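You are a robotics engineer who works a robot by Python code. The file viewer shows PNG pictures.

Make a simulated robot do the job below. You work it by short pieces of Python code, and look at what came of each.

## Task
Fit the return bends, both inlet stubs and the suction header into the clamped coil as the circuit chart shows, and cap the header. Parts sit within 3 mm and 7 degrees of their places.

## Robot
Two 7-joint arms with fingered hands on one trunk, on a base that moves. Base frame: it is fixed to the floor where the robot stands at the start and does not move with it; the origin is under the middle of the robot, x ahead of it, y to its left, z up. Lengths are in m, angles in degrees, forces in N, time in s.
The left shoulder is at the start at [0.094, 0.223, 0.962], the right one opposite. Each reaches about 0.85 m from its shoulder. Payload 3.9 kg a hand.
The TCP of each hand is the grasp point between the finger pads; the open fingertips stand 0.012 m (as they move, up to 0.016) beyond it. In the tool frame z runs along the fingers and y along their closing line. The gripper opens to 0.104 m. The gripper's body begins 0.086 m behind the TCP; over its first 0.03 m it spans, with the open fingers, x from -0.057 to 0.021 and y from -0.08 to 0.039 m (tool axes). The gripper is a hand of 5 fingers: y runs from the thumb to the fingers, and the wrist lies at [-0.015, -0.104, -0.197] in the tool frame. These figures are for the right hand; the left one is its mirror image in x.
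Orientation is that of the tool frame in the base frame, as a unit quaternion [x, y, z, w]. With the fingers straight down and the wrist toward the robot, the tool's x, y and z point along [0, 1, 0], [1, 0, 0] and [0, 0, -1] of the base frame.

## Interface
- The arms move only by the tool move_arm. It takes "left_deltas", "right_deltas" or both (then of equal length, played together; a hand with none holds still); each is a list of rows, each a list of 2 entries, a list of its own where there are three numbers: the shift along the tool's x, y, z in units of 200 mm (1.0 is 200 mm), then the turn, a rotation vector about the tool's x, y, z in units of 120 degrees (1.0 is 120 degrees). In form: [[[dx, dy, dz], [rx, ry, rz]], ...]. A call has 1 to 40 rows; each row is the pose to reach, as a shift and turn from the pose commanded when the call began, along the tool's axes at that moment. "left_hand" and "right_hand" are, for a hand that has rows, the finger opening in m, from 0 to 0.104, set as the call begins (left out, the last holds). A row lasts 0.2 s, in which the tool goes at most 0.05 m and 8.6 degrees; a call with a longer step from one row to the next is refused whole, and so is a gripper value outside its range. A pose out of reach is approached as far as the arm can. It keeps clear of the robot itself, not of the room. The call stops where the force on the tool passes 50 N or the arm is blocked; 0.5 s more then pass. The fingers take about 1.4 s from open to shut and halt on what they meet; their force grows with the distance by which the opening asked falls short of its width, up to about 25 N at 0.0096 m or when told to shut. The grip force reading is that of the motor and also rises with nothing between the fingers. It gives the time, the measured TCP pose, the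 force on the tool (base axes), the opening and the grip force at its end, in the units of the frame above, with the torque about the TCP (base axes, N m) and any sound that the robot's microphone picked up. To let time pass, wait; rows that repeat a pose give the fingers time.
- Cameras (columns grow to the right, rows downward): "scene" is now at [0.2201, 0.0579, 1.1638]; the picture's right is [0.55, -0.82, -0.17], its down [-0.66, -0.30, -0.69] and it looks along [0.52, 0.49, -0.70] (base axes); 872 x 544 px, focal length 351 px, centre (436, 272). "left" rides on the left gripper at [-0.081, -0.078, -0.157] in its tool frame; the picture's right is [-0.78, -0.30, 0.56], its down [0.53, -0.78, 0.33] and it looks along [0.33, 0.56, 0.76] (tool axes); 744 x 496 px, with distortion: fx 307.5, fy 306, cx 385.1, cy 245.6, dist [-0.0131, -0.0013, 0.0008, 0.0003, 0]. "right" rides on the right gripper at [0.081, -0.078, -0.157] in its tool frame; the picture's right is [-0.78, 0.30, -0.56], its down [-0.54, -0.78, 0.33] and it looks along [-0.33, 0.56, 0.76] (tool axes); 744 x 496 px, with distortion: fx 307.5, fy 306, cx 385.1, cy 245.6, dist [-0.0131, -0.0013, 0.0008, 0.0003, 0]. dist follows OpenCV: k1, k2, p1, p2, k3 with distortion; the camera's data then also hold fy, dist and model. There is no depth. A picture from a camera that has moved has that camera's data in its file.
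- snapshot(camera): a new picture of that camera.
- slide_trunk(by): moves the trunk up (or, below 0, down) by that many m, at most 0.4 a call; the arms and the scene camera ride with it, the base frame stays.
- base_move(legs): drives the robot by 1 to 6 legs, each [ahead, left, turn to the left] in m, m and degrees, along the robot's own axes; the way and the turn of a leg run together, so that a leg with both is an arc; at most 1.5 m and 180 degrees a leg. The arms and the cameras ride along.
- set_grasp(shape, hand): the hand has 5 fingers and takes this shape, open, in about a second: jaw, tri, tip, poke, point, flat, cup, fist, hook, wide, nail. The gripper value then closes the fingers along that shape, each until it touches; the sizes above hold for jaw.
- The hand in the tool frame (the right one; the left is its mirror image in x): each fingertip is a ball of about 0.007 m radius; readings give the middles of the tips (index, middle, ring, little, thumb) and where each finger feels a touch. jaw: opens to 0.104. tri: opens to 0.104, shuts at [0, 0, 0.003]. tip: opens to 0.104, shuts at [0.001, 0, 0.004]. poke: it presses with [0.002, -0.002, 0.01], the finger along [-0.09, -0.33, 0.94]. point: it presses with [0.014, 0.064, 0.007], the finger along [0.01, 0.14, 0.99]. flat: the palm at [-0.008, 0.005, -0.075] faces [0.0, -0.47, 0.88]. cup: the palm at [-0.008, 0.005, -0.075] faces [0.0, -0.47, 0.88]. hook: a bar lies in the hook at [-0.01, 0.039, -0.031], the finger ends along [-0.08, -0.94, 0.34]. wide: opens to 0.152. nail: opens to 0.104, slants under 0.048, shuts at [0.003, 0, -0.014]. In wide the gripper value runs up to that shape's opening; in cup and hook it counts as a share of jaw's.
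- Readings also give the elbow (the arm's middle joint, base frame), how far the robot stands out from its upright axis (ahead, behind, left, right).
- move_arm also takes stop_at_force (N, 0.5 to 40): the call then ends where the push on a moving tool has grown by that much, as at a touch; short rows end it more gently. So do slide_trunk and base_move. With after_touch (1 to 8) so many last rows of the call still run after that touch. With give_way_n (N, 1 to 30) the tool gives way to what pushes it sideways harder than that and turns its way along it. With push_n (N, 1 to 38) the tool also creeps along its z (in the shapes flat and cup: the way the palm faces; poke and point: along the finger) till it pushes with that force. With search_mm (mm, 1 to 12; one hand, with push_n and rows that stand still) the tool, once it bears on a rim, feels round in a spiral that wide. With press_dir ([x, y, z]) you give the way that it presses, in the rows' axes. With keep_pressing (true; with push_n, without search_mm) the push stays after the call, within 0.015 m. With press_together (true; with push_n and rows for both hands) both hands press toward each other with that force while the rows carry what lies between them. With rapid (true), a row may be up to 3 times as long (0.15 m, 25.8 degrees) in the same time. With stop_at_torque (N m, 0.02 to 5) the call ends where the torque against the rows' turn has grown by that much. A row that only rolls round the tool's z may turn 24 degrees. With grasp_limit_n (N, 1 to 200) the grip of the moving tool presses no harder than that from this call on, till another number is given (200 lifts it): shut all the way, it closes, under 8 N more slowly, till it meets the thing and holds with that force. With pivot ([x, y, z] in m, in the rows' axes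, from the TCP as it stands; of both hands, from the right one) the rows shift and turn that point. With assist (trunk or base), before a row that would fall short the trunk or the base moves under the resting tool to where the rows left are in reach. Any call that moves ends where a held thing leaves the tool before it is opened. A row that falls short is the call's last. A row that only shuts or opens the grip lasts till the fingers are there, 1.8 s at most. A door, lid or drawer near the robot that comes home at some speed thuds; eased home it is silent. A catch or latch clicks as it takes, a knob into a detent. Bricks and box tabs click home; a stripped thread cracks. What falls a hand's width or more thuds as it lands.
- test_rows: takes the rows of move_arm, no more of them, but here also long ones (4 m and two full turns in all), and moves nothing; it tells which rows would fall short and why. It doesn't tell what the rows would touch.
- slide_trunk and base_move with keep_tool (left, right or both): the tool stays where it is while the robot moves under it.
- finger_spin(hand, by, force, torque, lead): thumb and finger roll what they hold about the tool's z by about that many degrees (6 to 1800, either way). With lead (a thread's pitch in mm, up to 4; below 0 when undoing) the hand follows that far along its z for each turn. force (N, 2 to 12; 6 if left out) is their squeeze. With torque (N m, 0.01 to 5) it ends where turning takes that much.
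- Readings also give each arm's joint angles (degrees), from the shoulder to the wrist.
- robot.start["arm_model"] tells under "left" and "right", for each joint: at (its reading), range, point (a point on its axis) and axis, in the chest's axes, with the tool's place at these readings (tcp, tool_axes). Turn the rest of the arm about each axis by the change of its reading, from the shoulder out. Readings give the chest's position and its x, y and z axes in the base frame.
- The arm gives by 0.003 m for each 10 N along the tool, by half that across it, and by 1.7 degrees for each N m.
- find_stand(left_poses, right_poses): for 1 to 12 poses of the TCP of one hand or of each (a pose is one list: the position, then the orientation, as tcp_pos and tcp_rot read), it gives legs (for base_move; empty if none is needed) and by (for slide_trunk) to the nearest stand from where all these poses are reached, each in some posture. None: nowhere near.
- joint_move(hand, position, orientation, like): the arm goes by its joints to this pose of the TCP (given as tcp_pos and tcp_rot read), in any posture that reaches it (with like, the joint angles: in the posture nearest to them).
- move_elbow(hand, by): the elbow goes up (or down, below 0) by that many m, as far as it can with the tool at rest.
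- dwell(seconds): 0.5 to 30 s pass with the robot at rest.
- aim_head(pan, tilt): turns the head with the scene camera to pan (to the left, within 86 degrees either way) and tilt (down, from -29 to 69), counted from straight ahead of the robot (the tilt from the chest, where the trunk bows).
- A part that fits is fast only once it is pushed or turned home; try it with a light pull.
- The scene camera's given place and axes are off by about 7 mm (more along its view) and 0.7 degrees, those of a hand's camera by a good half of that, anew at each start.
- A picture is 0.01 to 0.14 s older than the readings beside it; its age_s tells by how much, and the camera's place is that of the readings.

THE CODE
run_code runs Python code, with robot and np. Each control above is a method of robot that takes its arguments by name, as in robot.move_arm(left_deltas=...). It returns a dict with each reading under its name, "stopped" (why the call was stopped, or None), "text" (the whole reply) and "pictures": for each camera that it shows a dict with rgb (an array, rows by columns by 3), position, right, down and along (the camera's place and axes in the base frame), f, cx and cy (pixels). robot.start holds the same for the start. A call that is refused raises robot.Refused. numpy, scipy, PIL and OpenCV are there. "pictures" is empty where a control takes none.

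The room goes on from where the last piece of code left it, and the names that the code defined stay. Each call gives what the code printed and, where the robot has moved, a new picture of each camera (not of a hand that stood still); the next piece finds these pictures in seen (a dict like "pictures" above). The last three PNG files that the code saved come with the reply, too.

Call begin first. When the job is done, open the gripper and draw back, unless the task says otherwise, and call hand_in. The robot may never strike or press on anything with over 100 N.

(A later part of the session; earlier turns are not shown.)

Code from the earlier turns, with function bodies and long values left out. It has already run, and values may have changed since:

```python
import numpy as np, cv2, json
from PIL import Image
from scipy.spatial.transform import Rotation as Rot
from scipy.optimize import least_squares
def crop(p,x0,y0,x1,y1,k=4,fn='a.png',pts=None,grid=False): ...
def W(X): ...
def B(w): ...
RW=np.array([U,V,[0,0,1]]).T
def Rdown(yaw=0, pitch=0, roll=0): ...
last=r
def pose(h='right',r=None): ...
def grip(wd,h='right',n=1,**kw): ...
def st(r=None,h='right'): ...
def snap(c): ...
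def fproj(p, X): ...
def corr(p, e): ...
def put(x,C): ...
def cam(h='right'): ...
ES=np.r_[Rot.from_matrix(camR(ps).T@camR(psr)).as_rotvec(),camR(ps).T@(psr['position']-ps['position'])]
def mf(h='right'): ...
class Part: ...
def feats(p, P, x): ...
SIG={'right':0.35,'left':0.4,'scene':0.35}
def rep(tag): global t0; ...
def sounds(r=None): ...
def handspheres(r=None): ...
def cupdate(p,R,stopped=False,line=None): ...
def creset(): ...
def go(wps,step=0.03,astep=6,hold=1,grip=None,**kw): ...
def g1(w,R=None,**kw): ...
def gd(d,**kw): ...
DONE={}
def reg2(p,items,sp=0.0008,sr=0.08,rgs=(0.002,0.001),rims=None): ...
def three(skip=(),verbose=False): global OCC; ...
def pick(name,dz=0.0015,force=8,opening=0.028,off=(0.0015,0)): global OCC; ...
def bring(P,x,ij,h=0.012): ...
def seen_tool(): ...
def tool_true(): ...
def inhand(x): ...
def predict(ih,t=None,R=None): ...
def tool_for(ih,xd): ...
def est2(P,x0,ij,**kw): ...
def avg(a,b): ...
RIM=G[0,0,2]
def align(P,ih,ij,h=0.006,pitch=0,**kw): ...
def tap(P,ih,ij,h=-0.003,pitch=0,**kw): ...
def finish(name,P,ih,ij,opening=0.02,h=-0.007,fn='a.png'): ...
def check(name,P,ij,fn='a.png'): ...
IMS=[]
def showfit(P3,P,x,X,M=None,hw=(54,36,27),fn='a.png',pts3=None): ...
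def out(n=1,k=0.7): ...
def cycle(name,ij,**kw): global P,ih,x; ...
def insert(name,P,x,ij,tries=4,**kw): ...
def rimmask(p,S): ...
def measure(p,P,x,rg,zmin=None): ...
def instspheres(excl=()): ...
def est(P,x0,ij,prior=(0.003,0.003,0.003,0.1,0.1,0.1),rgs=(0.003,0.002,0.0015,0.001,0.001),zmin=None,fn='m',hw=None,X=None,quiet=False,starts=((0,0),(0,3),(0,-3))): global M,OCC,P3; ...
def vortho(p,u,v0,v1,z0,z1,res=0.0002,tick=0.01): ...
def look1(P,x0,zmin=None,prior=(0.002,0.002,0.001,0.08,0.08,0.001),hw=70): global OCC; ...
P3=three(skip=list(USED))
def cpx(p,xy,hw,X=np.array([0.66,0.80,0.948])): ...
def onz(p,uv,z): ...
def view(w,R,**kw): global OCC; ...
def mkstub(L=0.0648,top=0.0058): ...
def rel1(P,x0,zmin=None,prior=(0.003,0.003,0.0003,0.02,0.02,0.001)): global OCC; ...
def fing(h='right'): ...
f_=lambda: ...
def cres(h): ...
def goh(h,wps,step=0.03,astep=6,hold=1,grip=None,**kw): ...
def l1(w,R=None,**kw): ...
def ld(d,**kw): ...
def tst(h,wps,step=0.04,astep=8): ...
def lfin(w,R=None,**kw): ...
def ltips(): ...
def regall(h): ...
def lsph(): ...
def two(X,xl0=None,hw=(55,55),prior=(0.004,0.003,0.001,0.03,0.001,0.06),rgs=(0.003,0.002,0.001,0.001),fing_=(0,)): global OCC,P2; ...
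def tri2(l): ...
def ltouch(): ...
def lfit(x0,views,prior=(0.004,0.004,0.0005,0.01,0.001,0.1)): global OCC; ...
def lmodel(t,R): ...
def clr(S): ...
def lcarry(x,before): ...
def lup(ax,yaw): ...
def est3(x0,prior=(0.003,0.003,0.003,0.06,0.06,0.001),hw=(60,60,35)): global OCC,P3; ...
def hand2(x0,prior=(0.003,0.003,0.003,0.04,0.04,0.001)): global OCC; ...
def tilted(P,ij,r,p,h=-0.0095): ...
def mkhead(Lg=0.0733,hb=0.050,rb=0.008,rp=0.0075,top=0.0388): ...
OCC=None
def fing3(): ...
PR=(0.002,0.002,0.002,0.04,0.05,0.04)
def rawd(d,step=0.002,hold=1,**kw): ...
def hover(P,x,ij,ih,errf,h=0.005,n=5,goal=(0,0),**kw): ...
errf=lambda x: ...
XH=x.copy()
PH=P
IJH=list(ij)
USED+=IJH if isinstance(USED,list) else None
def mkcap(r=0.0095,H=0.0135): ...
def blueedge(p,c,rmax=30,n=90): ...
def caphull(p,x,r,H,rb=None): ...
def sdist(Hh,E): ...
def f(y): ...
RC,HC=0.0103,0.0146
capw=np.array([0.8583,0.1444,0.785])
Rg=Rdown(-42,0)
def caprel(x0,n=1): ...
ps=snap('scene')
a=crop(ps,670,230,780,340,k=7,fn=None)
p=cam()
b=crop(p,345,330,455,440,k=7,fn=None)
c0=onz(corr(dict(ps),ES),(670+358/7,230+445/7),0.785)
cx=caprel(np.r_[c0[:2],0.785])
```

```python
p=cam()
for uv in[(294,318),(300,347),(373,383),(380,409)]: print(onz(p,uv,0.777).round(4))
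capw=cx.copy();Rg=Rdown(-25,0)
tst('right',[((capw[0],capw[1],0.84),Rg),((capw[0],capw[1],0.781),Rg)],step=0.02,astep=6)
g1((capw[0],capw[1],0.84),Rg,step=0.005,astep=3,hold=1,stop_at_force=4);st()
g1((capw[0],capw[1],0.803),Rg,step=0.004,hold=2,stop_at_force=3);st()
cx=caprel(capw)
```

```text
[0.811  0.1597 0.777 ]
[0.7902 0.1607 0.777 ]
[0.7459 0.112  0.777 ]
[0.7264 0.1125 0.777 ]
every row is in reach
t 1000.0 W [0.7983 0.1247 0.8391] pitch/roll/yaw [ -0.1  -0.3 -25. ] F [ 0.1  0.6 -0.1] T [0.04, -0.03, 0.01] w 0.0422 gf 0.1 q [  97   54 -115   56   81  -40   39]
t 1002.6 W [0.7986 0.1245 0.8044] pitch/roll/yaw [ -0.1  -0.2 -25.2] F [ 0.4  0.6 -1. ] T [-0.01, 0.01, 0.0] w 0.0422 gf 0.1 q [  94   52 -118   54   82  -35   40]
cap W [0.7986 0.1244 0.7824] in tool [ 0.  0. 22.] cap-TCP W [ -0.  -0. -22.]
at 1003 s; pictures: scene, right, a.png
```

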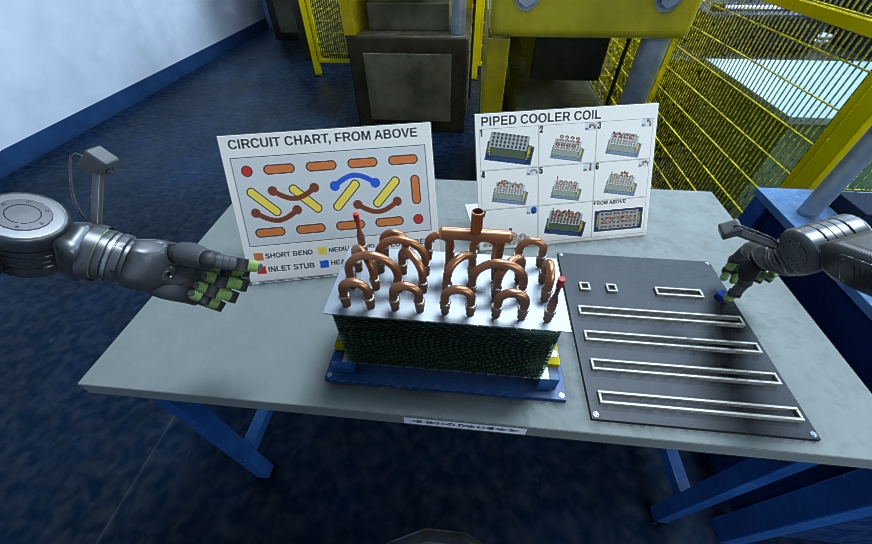

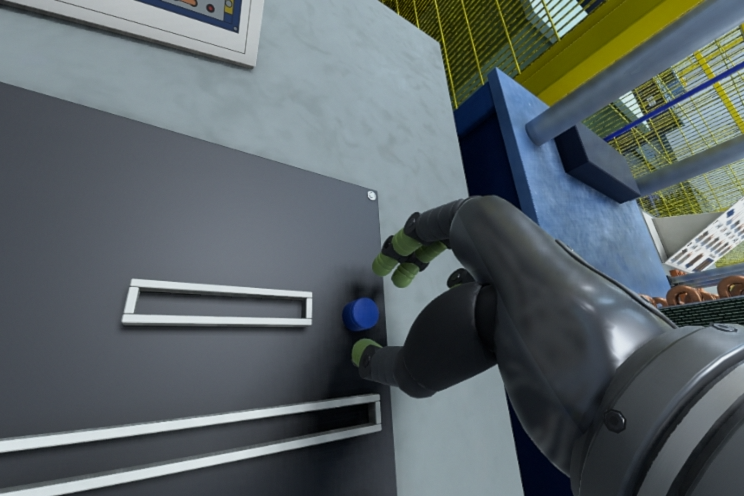

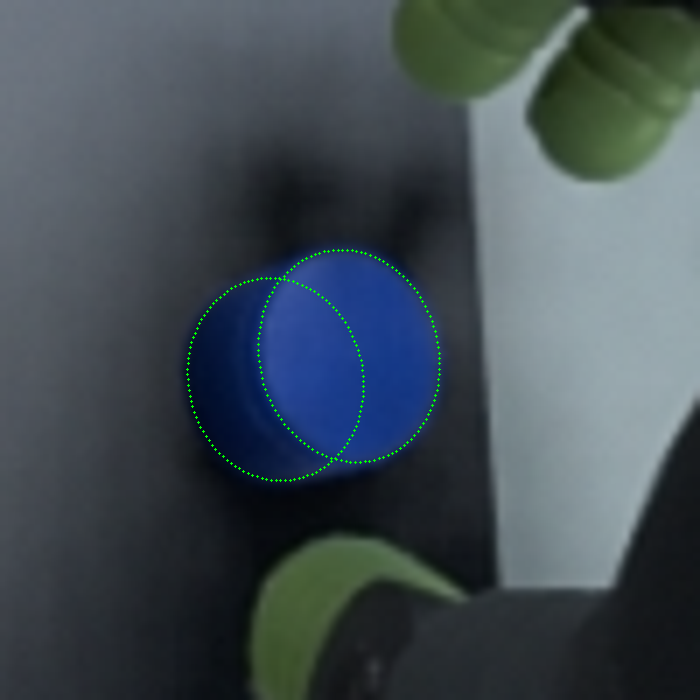

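```python
g1((0.7988,0.1248,0.786),Rg,step=0.003,hold=1,stop_at_force=2.5);st()
r=rawd((0,0,-0.008),step=0.001,hold=0,stop_at_force=2.0);st();fing3()
def caprel(x0,sz=0.0003):
    p=cam();E=blueedge(p,fproj(p,B(x0[:3]-(0,0,0.007))[None])[0],rmax=35)
    def f(y):
        e=(sdist(caphull(p,np.r_[y[:3],0,0,0],y[3],HC),E)-0.8)/0.4
        return np.r_[0.4*np.sign(e)*np.sqrt(2*np.log1p(e*e/2)),(y[2]-x0[2])/sz,(y[3]-RC)/0.0003]
    o=least_squares(f,np.r_[x0[:3],RC],x_scale=0.001);t,R=pose();y=o.x[:3]
    c=fproj(p,B(y)[None])[0];x1,y1=round(c[0])-50,round(c[1])-50;im=crop(p,x1,y1,x1+100,y1+100,k=7,fn=None)
    for q in caphull(p,np.r_[y,0,0,0],o.x[3],HC): cv2.circle(im,(int((q[0]-x1+.5)*7),int((q[1]-y1+.5)*7)),1,(0,255,0),-1)
    Image.fromarray(im).save('a.png')
    print('cap W',o.x.round(4),'in tool',(R.T@(B(y)-t)*1000).round(1),'cap-TCP W',((y-W(t))*1000).round(1));return y
cx=caprel(capw)
```

```text
t 1004.3 W [0.7986 0.1254 0.7871] pitch/roll/yaw [ -0.1  -0.2 -25.2] F [-0.8 -0.5  0.4] T [-0.02, -0.01, -0.02] w 0.0422 gf 0.1 q [  91   51 -117   52   83  -33   40]
  STOPPED: stopped in row 8 (right hand): the force on the tool changed by as much as was asked; the commanded pose now lies on the
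t 1006.6 W [0.7987 0.1247 0.7809] pitch/roll/yaw [ -0.   -0.3 -25.2] F [-0.1  0.5  0.7] T [-0.01, -0.05, -0.03] w 0.0424 gf 0.0 q [  90   51 -117   51   82  -33   40]
  tips [[9.4, 28.0, 3.8], [-8.8, 28.7, 4.2], [-0.7, -29.2, 2.7]] touch [[0.0124, 0.0298, 0.0118], None, None, None, None] w 0.0424 gf 0.0 F [-0.1  0.5  0.7]
cap W [0.7997 0.1259 0.785  0.0101] in tool [ 1.5  0.4 -4.1] cap-TCP W [1.  1.2 4.1]
at 1007 s; pictures: scene, right, a.png
```

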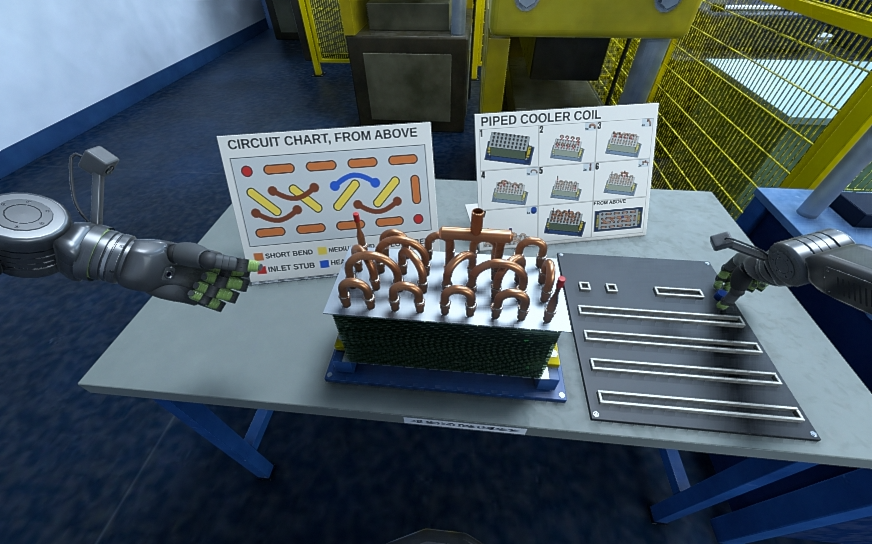

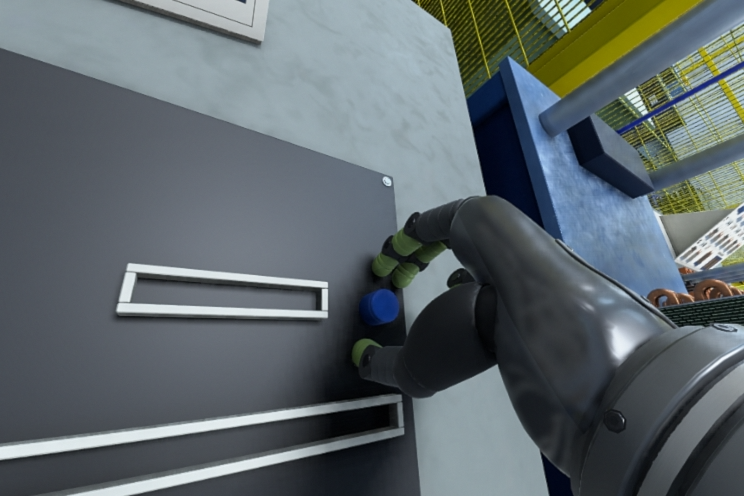

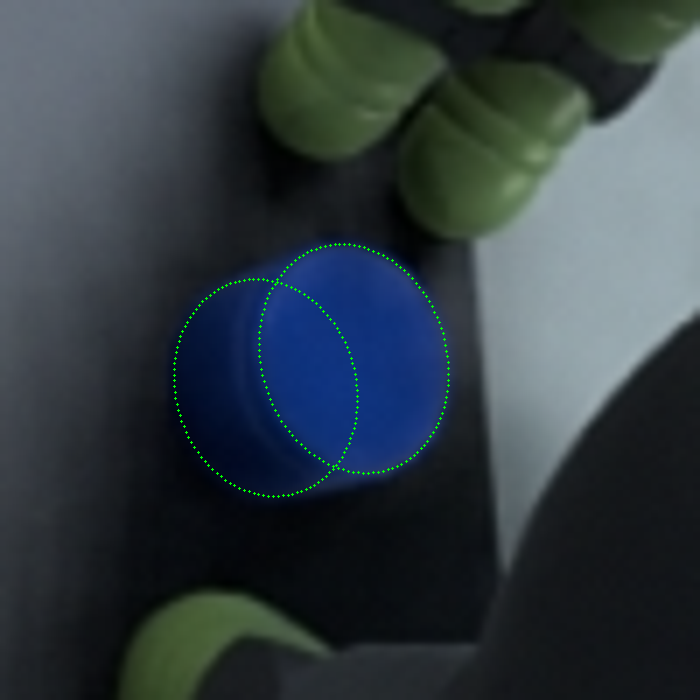

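```python
grip(0.026,n=3,grasp_limit_n=5);fing3()
grip(0.0,n=1,grasp_limit_n=5);fing3()
grip(0.0,n=3,grasp_limit_n=5);fing3();st()
cx=caprel(np.r_[capw[:2],0.7838])
```

```text
tips [[8.9, 19.8, 3.7], [-9.1, 20.1, 4.6], [-0.2, -21.0, 1.8]] touch [[0.0132, 0.0215, 0.0126], None, None, None, None] w 0.0269 gf 0.1 F [ 0.1 -0.2  0.4]
  tips [[9.1, 13.4, 4.3], [-8.3, 11.2, 3.4], [-0.2, -16.1, 4.0]] touch [[0.0062, 0.0101, 0.0067], [-0.006, 0.0075, 0.0039], None, None, [0.0024, -0.0112, 0.0026]] w 0.0151 gf 5.4 F [ 0.1 -0.4  1. ]
  tips [[9.1, 13.4, 4.3], [-8.1, 12.7, 4.3], [-0.2, -16.1, 4.0]] touch [[0.007, 0.01, 0.0057], [-0.0058, 0.006, 0.0042], None, None, [0.0018, -0.011, 0.0031]] w 0.0143 gf 5.1 F [ 0.1 -0.2  1. ]
t 1010.5 W [0.7985 0.1244 0.7809] pitch/roll/yaw [ -0.1  -0.3 -25.2] F [-0.3  0.1  1.4] T [-0.01, -0.04, 0.0] w 0.0143 gf 5.1 q [  90   51 -117   51   83  -33   40]
cap W [0.7988 0.1258 0.7838 0.01  ] in tool [ 1.4 -0.3 -2.9] cap-TCP W [0.3 1.4 2.9]
at 1011 s; pictures: scene, right, a.png
```

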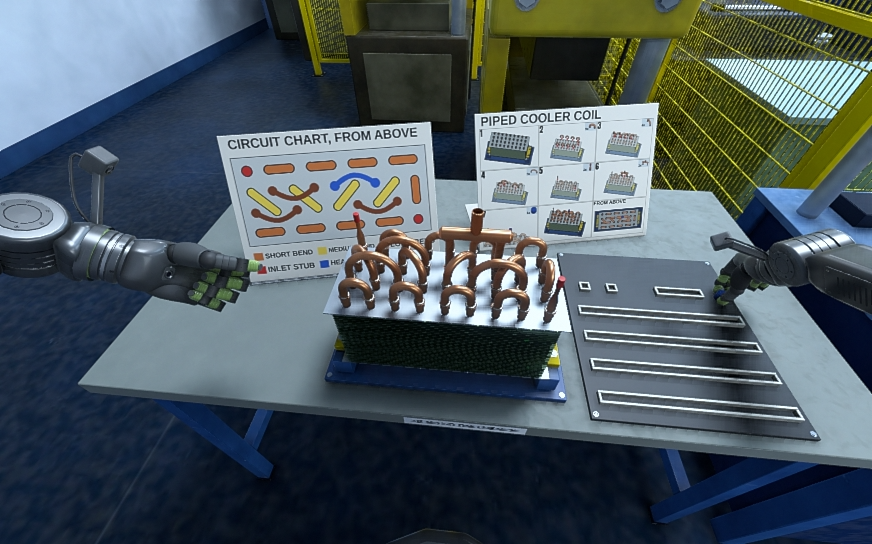

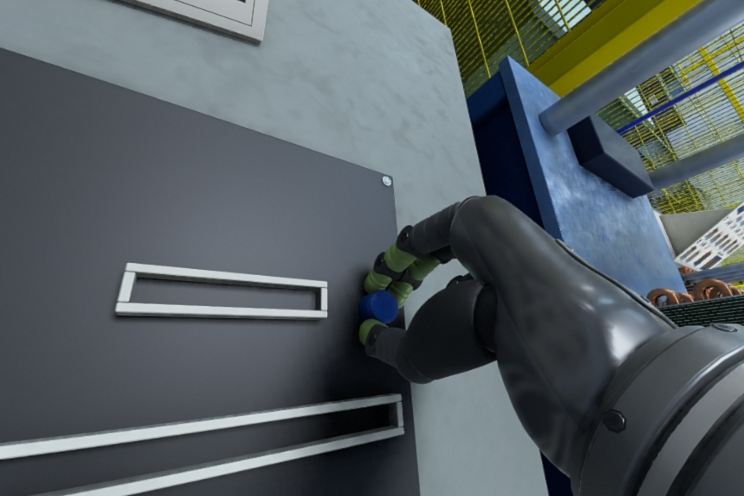

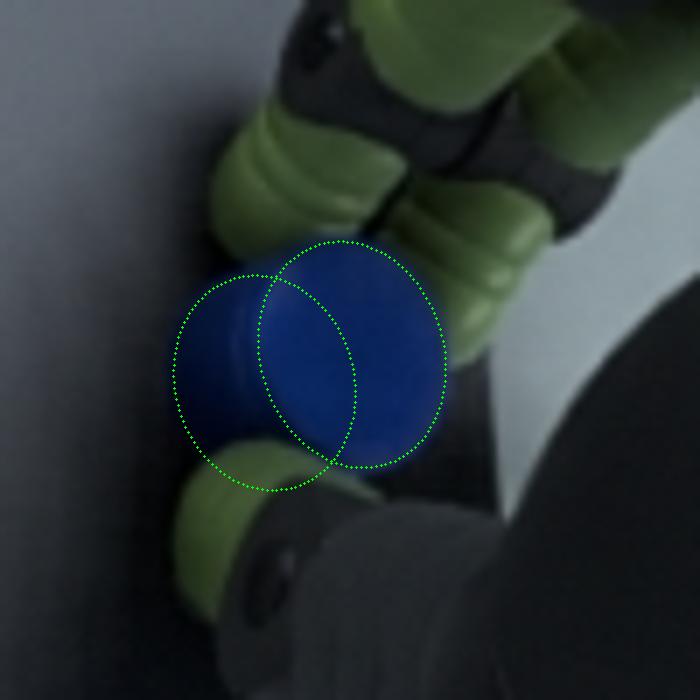

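```python
creset();t0,R0=pose();capT=R0.T@(B(cx)-t0)
rawd((0,0,0.008),step=0.002,hold=1);fing3()
rawd((0,0,0.04),step=0.008,hold=2);fing3();st()
t,R=pose();cx=caprel(W(t+R@capT))
tst('right',[((0.78,0.17,0.90),Rg),((0.72,0.3,1.05),Rdown(-10,0)),((0.68,0.40,1.125),Rdown(0,0)),((0.647,0.6416,1.125),Rdown(0,0)),((0.647,0.6416,1.06),Rdown(0,0))],step=0.04,astep=8)
```

```text
tips [[9.1, 13.4, 4.3], [-8.1, 12.7, 4.3], [-0.2, -16.1, 4.0]] touch [[0.0084, 0.0083, 0.0046], [-0.0063, 0.0068, 0.004], None, None, [0.0019, -0.0105, 0.0019]] w 0.0144 gf 5.6 F [ 0.3 -0.3 -0.4]
  tips [[9.1, 13.4, 4.3], [-8.1, 12.7, 4.3], [-0.2, -16.1, 4.0]] touch [[0.008, 0.008, 0.0037], [-0.0062, 0.0078, 0.0041], None, None, [0.0018, -0.0099, 0.0019]] w 0.0144 gf 5.1 F [-0.1  0.2  0.2]
t 1013.1 W [0.8006 0.1231 0.828 ] pitch/roll/yaw [ -0.1  -0.3 -25.2] F [0.2 0.4 0.8] T [-0.01, 0.0, 0.01] w 0.0144 gf 5.1 q [  96   54 -115   56   81  -39   39]
cap W [0.7985 0.1252 0.8309 0.0102] in tool [ 1.  -2.8 -2.9] cap-TCP W [-2.1  2.1  2.9]
every row is in reach
at 1013 s; pictures: scene, right, a.png
```

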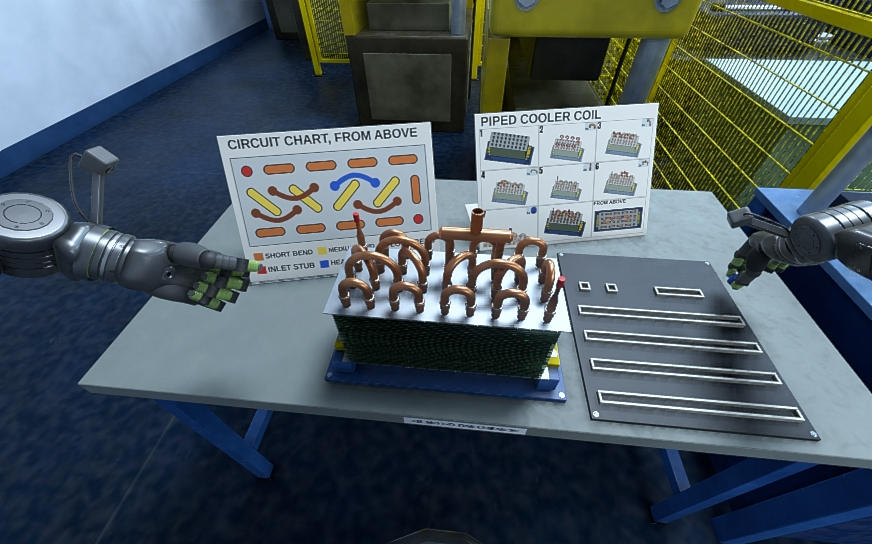

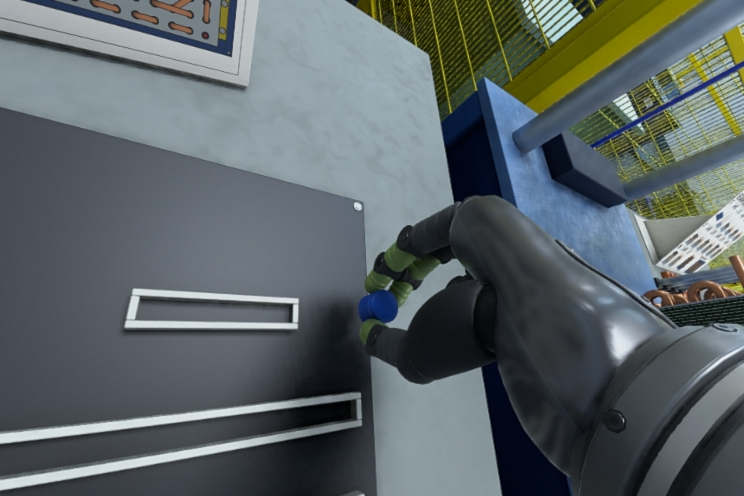

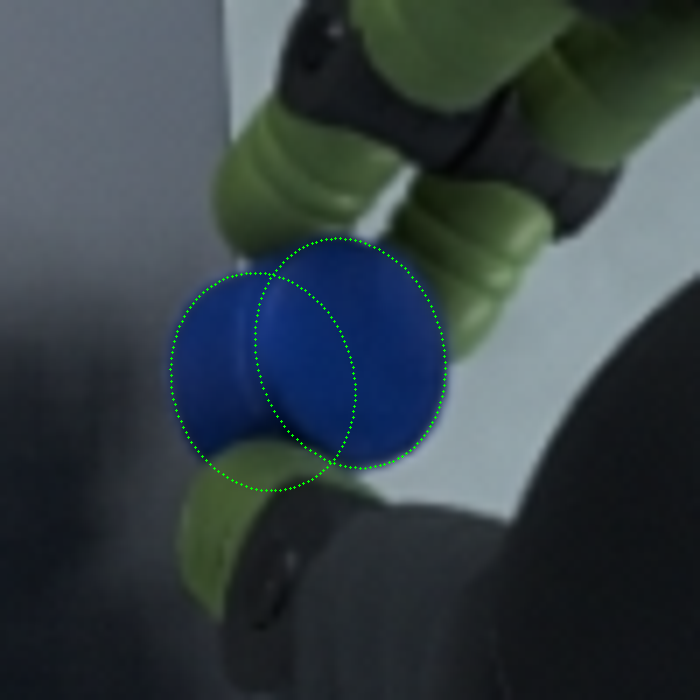

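```python
t,R=tool_true();capT=R.T@(B(cx)-t);print(capT)
go([(np.array((0.78,0.17,0.90)),Rg),(np.array((0.72,0.3,1.05)),Rdown(-10,0)),(np.array((0.68,0.40,1.13)),Rdown(0,0))],step=0.02,astep=4,hold=2);st();fing3();print(W(np.array(last['right_elbow'])))
```

```text
[-0.5191  0.1779  0.2483]
t 1018.4 W [0.6796 0.3997 1.1292] pitch/roll/yaw [ 0.1  0.1 -0.2] F [ 0.9  0.4 -0.6] T [-0.02, 0.02, -0.01] w 0.0134 gf 5.3 q [ 134   55 -104  103   88  -78   49]
  tips [[9.1, 13.4, 4.3], [-9.2, 12.1, 5.1], [1.2, -16.4, 2.4]] touch [[0.0084, 0.0079, 0.0037], [-0.006, 0.0072, 0.0038], None, None, [0.0017, -0.0099, 0.0033]] w 0.0134 gf 5.3 F [ 0.2 -0.   0. ]
[0.3668 0.1727 1.255 ]
at 1018 s; pictures: scene, right
```

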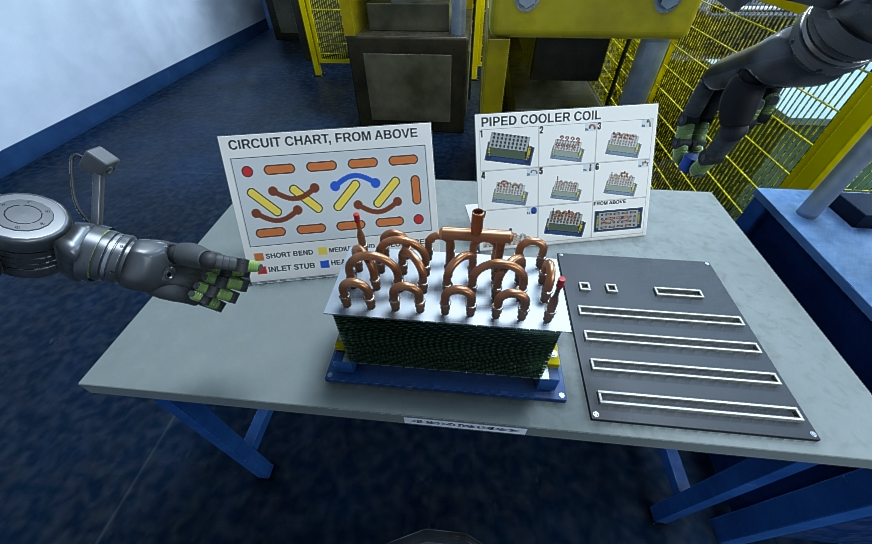

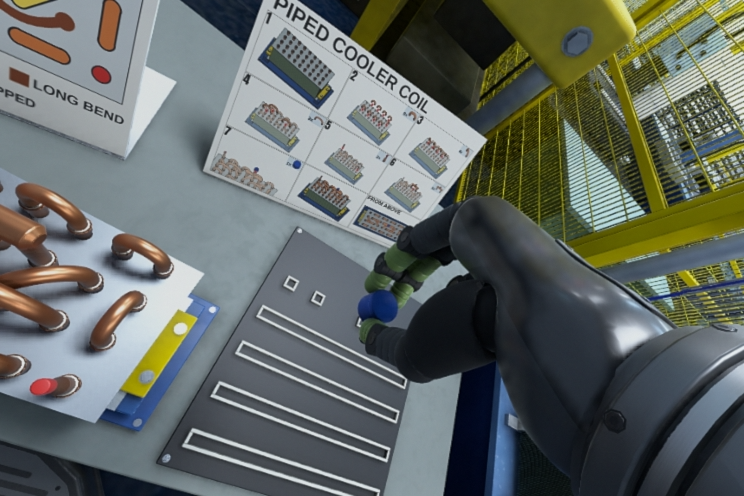

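```python
capT=np.array([0.001,-0.001,-0.0029])
TOPH=W(put(XH,np.array([[0,0,0.0388]])))[0];print(TOPH)
go([(np.array((0.648,0.6406,1.13)),Rdown(0,0))],step=0.02,astep=4,hold=1);st()
g1((0.648,0.6406,1.10),Rdown(0,0),step=0.005,hold=2,stop_at_force=3);st();fing3()
P=PH;ij=IJH
del DONE['H']
for q in IJH:
    if q in USED: USED.remove(q)
HWZ=((70,50,40),0.03)
xh=est2(P,XH,ij,zmin=RIM+0.001,prior=PR,starts=((0,0),),X=B(TOPH+(0,0,0.008)));out(1,1)
```

```text
[0.6471 0.6416 1.0647]
t 1021.6 W [0.6481 0.641  1.1305] pitch/roll/yaw [-0.   0.   0.2] F [ 1.  -0.1 -0.9] T [0.0, 0.0, 0.0] w 0.0131 gf 5.0 q [ 134   20 -101   99   90  -80   78]
t 1024.2 W [0.6461 0.6413 1.0994] pitch/roll/yaw [-0.   0.   0.2] F [-0.6 -0.4 -0.1] T [-0.02, -0.02, -0.01] w 0.0137 gf 4.8 q [ 131   21 -102  102   87  -78   82]
  tips [[9.1, 13.4, 4.3], [-8.8, 12.2, 3.6], [-0.2, -16.4, 3.0]] touch [[0.0073, 0.0076, 0.0039], [-0.0072, 0.0073, 0.0035], None, None, [0.0007, -0.0111, 0.004]] w 0.0137 gf 4.8 F [ 0.  -0.1 -0. ]
ang [-0.3 -1.5 -0.1] tips [[2.1, -1.0, -9.2], [1.7, -1.0, -8.9]] inhand [-0.8  1.2 73. ] F [ 0.  -0.1 -0. ] w 0.0137 [232, 271, 481] spread 0.0
at 1024 s; pictures: scene, right, a.png
```

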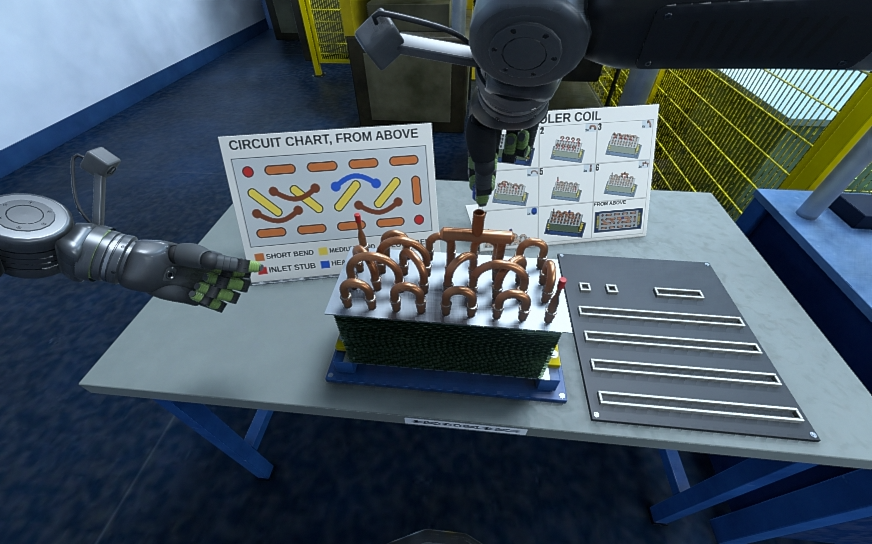

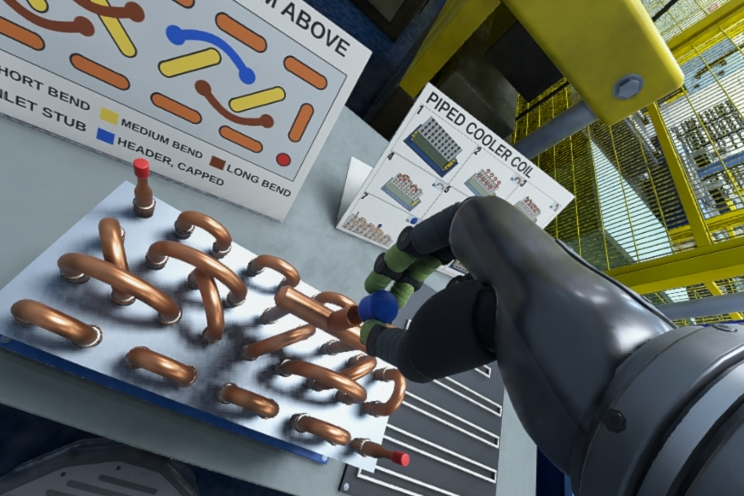

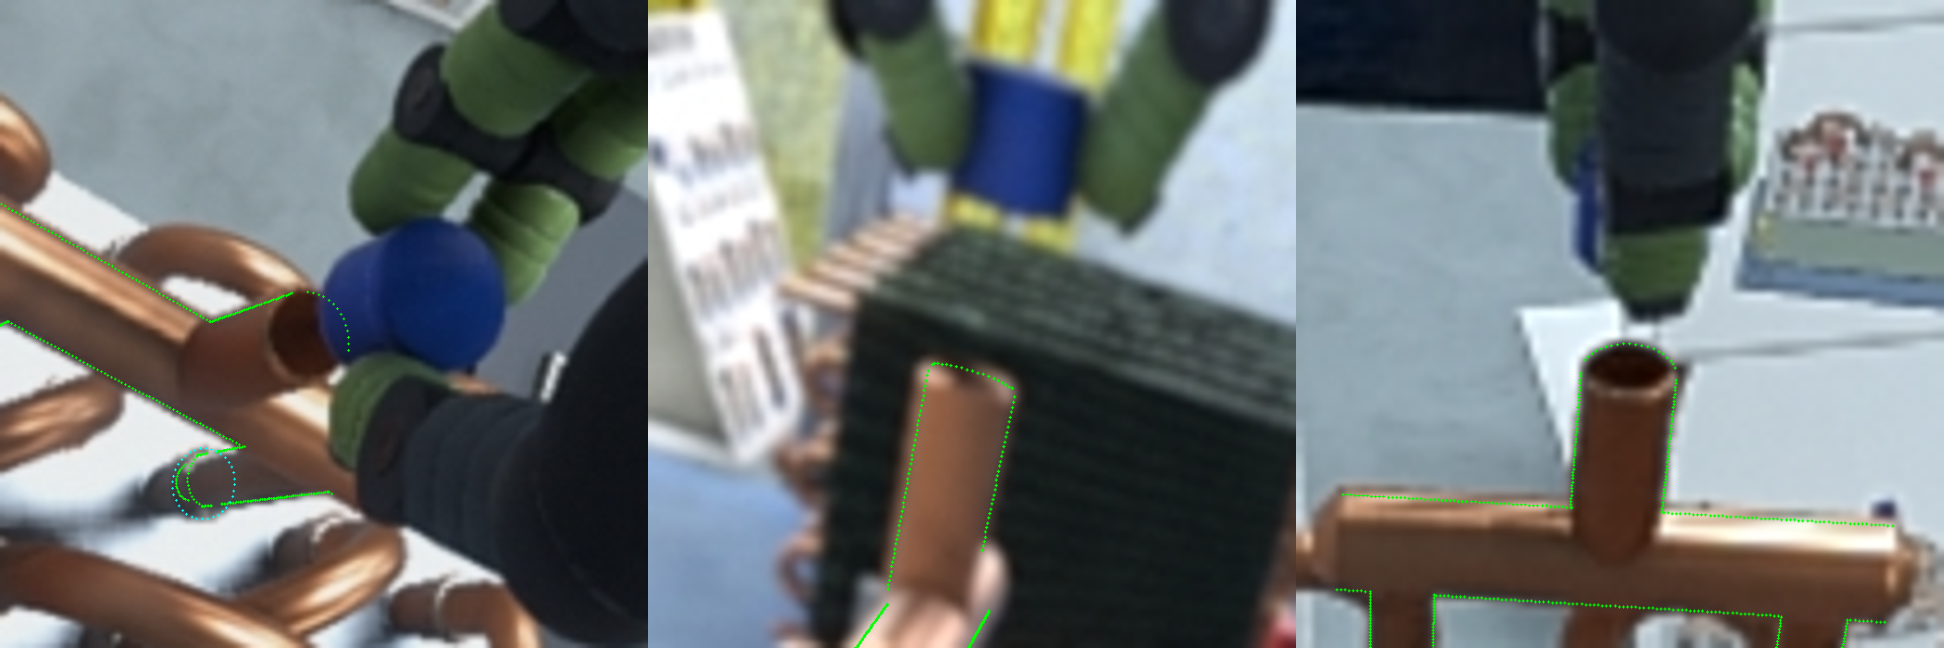

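```python
RC,HC=0.0102,0.0146
PC=mkcap(RC,HC)
def capsph(xc):
    Q=np.array([[0.005*np.cos(a),0.005*np.sin(a),z] for a in np.linspace(0,2*np.pi,10,endpoint=False) for z in(-0.004,-0.0106)])
    return np.c_[put(xc,Q),np.full(len(Q),0.0058)]
def jfit(ps,xh0,xc0,ph=(0.001,0.001,0.0007,0.01,0.03,0.01),pc=(0.003,0.003,0.002,0.04,0.04,0.0001),rgs=(0.002,0.0015,0.001,0.001),hand=True):
    global OCC
    n=len(ps);y=np.r_[xh0,xc0,np.zeros(4*n)];HS=handspheres() if hand else np.array([[0,0,5,0.001]]);I_=instspheres(IJH)
    shp=np.concatenate([[1.5,1.5,0.3,0.3] for p in ps])
    for rg in rgs:
        Ms=[]
        for i,p in enumerate(ps):
            q=dict(p);q['cx']=p['cx']+y[12+4*i];q['cy']=p['cy']+y[13+4*i]
            OCC=np.vstack([HS,I_,capsph(y[6:12])]);mh=measure(q,PH,y[:6],rg,1.0)
            OCC=HS;mc=measure(q,PC,y[6:12],rg,None);Ms.append((mh,mc))
        def rs(y):
            o=[]
            for i,(p,M2) in enumerate(zip(ps,Ms)):
                for k,m in enumerate(M2):
                    o.append(((fproj(p,put(y[6*k:6*k+6],m[0]))+y[12+4*i:14+4*i]-m[1])*m[2]).sum(1)+y[14+4*i+k] if len(m[0]) else np.zeros(0))
            return o
        def f(y):
            o=[]
            for j,rr in enumerate(rs(y)):
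                p=ps[j//2];m=Ms[j//2][j%2];e=rr/SIG[p['cam']]
                wz=1 if j%2 else np.where(m[0][:,2]>0.008,1.0,0.5)
                o.append(0.6*wz*m[3]*np.sign(e)*np.sqrt(2*np.log1p(e*e/2)))
            return np.concatenate(o+[(y[:6]-xh0)/ph,(y[6:12]-xc0)/pc,y[12:]/shp])
        o=least_squares(f,y,x_scale=np.r_[[0.001]*3,[0.03]*3,[0.001]*3,[0.03]*3,np.ones(4*n)],max_nfev=30);y=o.x
    d=lambda y:W(put(y[6:12],PC.tips))[0]-W(put(y[:6],np.array([[0,0,0.0388]])))[0]
    J=np.array([(d(y+1e-6*e)-d(y))/1e-6 for e in np.eye(len(y))]).T;C=np.linalg.inv(o.jac.T@o.jac)
    print('cap bottom - pipe top',(d(y)*1000).round(1),'sd',(np.sqrt(np.diag(J@C@J.T))*1000).round(2),'cap ang',np.degrees(y[9:11]).round(1),'+-',np.degrees(np.sqrt(np.diag(C))[9:11]).round(1),'header ang',np.degrees(y[3:6]).round(1),'top',W(put(y[:6],np.array([[0,0,0.0388]])))[0].round(4),[len(a) for a in rs(y)],y[12:].round(1))
    tl=[];X=put(y[6:12],PC.tips)[0]*0.5+0.5*put(y[:6],np.array([[0,0,0.0388]]))[0]
    for i,(p,h) in enumerate(zip(ps,(40,32,27))):
        k=int(round(324/h));cx,cy=np.round(fproj(p,X)).astype(int);c=crop(p,cx-h,cy-h,cx+h,cy+h,k,None)
        def dr(uv,col):
            for q in uv: cv2.circle(c,(int(round((q[0]-cx+h+.5)*k-.5)),int(round((q[1]-cy+h+.5)*k-.5))),1,col,-1)
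        OCC=np.vstack([HS,capsph(y[6:12])]);dr(fproj(p,put(y[:6],feats(p,PH,y[:6])[0]))+y[12+4*i:14+4*i],(0,255,0))
        OCC=None;dr(fproj(p,put(y[6:12],feats(p,PC,y[6:12])[0]))+y[12+4*i:14+4*i],(255,255,0));dr(Ms[i][1][1],(255,0,255))
        tl.append(cv2.resize(np.ascontiguousarray(np.rot90(c,1 if p['cam']=='left' else 0)),(648,648)))
    IMS.append(np.hstack(tl));del IMS[:-6]
    return y[:6],y[6:12],d(y)
def cappred():
    t,R=pose();return np.r_[W(t+R@capT),Rot.from_matrix(RW.T@R@capR).as_euler('xyz')[:2],0]
capR=Rdown(0,0).T@RW
xc=cappred();print(xc)
xh,xc,d=jfit(P3,xh,xc,rgs=(0.003,0.002,0.0015,0.001,0.001));out(1,1)
```

```text
[0.6451 0.6423 1.1023 0.     0.     0.    ]
cap bottom - pipe top [ 0.1  0.1 23.7] sd [0.34 0.44 0.33] cap ang [-0.3  0.1] +- [1.1 1. ] header ang [-0.2 -1.7 -0.2] top [0.6462 0.641  1.0651] [176, 61, 258, 43, 383, 9] [ 0.   0.2  0.3  0.1  0.2 -0.6  0.6 -0.2  0.3  0.1 -0.1 -0.2]
at 1024 s; pictures: a.png
```

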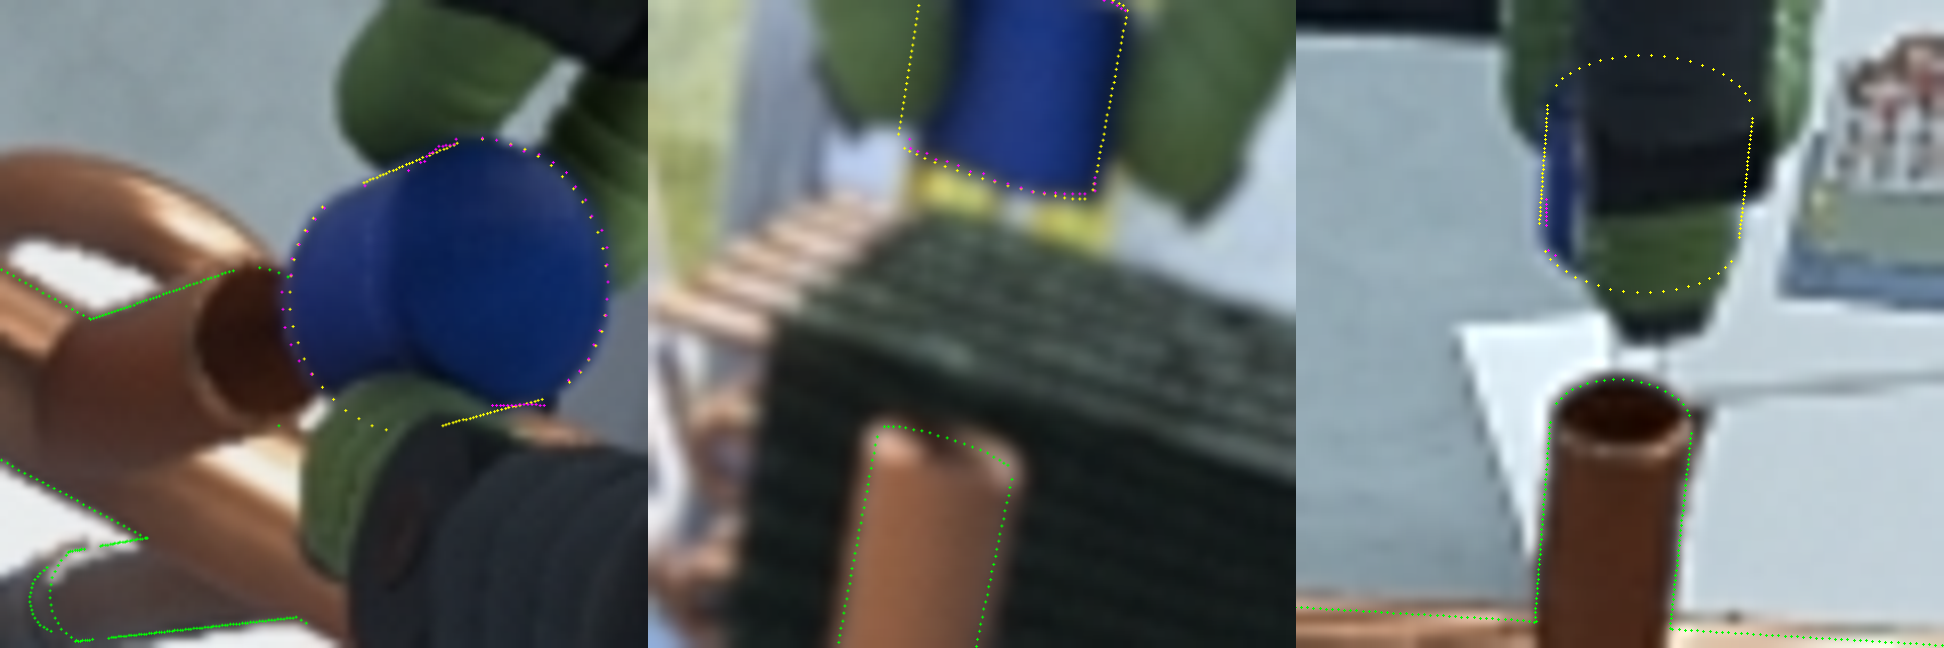

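```python
def capest(xh,hand=True,**kw):
    global P3,capT,capR
    P3=three(skip=list(IJH)+list(USED))
    t,R=tool_true();xc=np.r_[W(t+R@capT),Rot.from_matrix(RW.T@R@capR).as_euler('xyz')[:2],0]
    xh,xc,d=jfit(P3,xh,xc,hand=hand,**kw)
    c2=R.T@(B(xc[:3])-t);print('   cap in tool',(c2*1000).round(1),'w',last['right_gripper_width'],'F',mf())
    return xh,xc,d,c2
t,R=tool_true();capT=R.T@(B(xc[:3])-t);print(capT)
creset()
rawd((0,0,-0.0157),step=0.003,hold=2,stop_at_force=2)
xh,xc,d,c2=capest(xh)
rawd((-d[0],-d[1],0.004-d[2]),step=0.002,hold=2,stop_at_force=2)
xh,xc,d,c2=capest(xh);out(2,0.9)
```

```text
[ 0.001  -0.0004 -0.0036]
cap bottom - pipe top [-0.6 -0.3  8.4] sd [0.42 0.44 0.33] cap ang [-0.5 -0.1] +- [1.2 1.1] header ang [-0.1 -1.1 -0.1] top [0.6466 0.6411 1.0651] [149, 56, 252, 44, 353, 21] [ 0.   0.1  0.2  0.1 -0.9 -0.5  0.6  0.   0.4 -0.3  0.  -0.1]
   cap in tool [ 0.8 -0.3 -3.6] w 0.0137 F [ 0.4 -0.  -0.1]
cap bottom - pipe top [-0.8  0.1  3.6] sd [0.42 0.44 0.37] cap ang [-0.4  0.9] +- [1.2 1.2] header ang [-0.2 -0.3  0. ] top [0.647  0.6413 1.0654] [148, 63, 240, 41, 353, 26] [ 0.2 -0.   0.3  0.2 -0.4 -0.2  0.6 -0.1  0.4 -0.1 -0.  -0. ]
   cap in tool [ 1.  -0.1 -3. ] w 0.0137 F [ 0.2  0.3 -0.4]
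at 1027 s; pictures: scene, right, a.png
```

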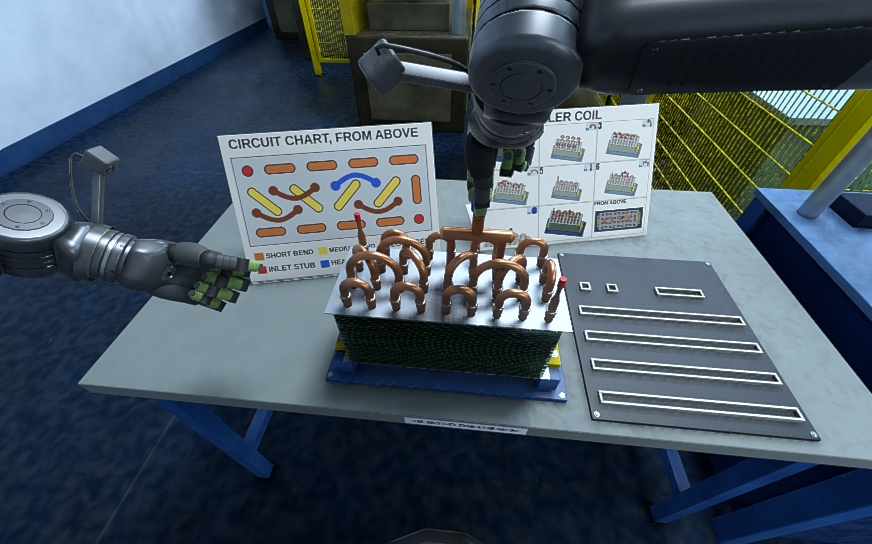

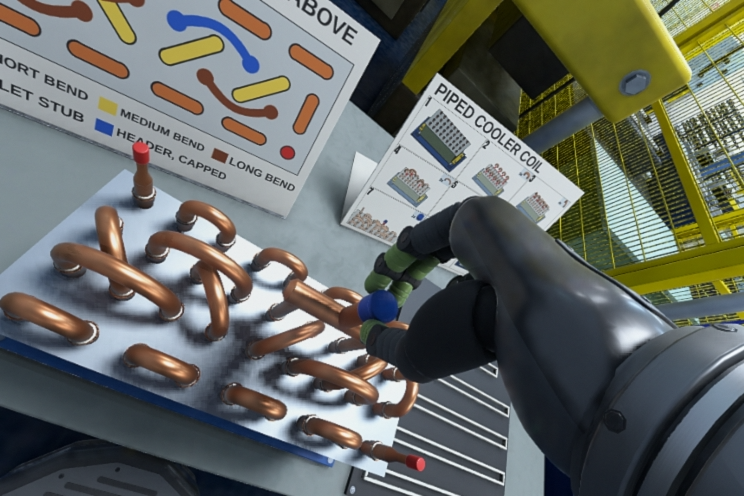

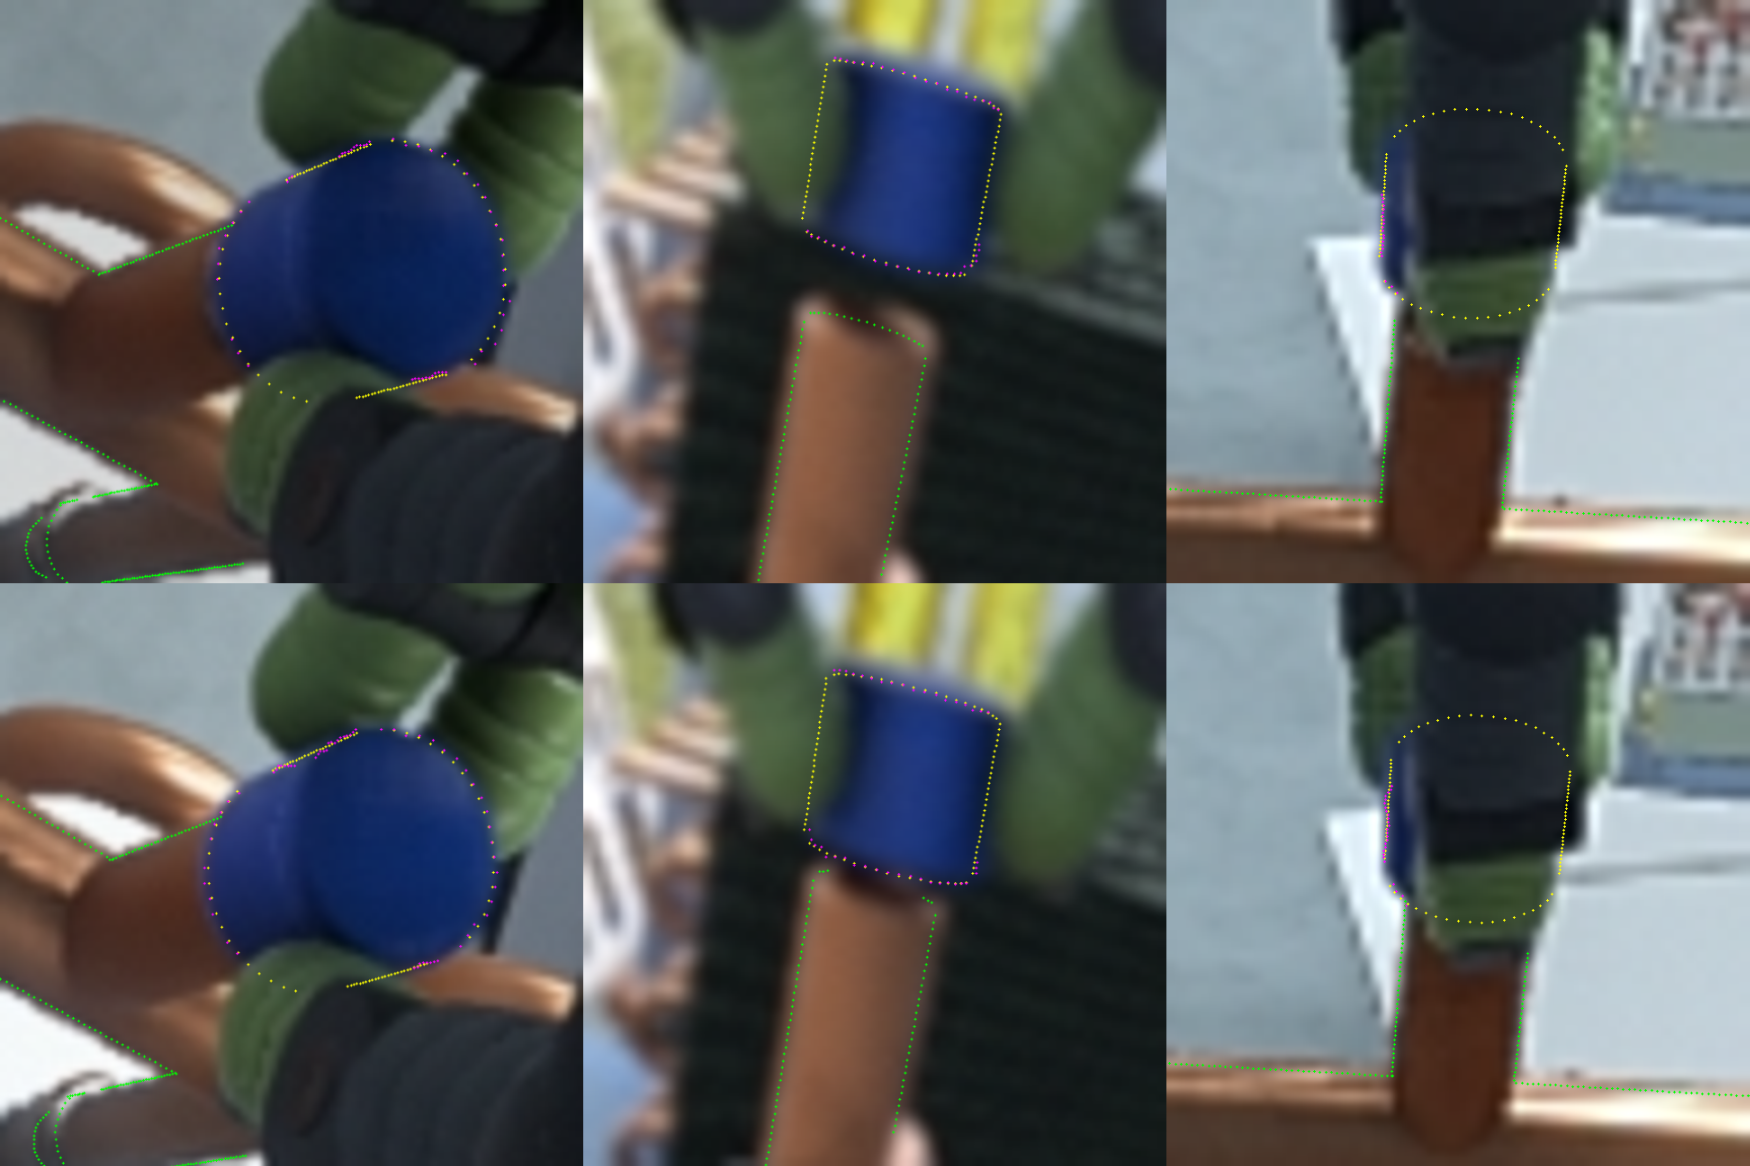

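```python
capT=0.5*(capT+c2)
c=np.zeros(3);bs=[d.copy()]
for k in range(8):
    c2_=np.r_[0,0,0.003+0.0006*(k%2)]-np.mean(bs,0);rawd(c2_-c,hold=2);c=c2_
    xh,xc,d,c2=capest(xh);bs.append(d-c)
    if np.hypot(d[0],d[1])<0.0005 and 0.0008<d[2]<0.0048: break
out(1,1);st();fing3()
```

```text
cap bottom - pipe top [0.3 0.4 2.9] sd [0.47 0.48 0.75] cap ang [-0.8  0.4] +- [1.2 1.2] header ang [-0.2 -0.4  0.1] top [0.6469 0.6414 1.0654] [145, 61, 233, 41, 350, 22] [ 0.1 -0.   0.3  0.  -0.8 -0.4  0.6 -0.1  0.4 -0.2  0.  -0. ]
   cap in tool [ 1.2 -0.3 -3.5] w 0.0137 F [ 0.2 -0.2  0.1]
t 1027.8 W [0.6478 0.641  1.0795] pitch/roll/yaw [-0.   0.   0.2] F [-0.6  0.3 -0.8] T [-0.03, 0.02, 0.03] w 0.0137 gf 5.8 q [ 130   21 -104  104   85  -76   84]
  tips [[9.1, 13.4, 4.3], [-8.9, 11.7, 4.4], [-0.2, -16.4, 3.0]] touch [[0.0073, 0.0078, 0.0044], [-0.006, 0.0072, 0.004], None, None, [0.0015, -0.0104, 0.0027]] w 0.0137 gf 5.8 F [ 0.2 -0.2  0.1]
at 1028 s; pictures: scene, a.png
```

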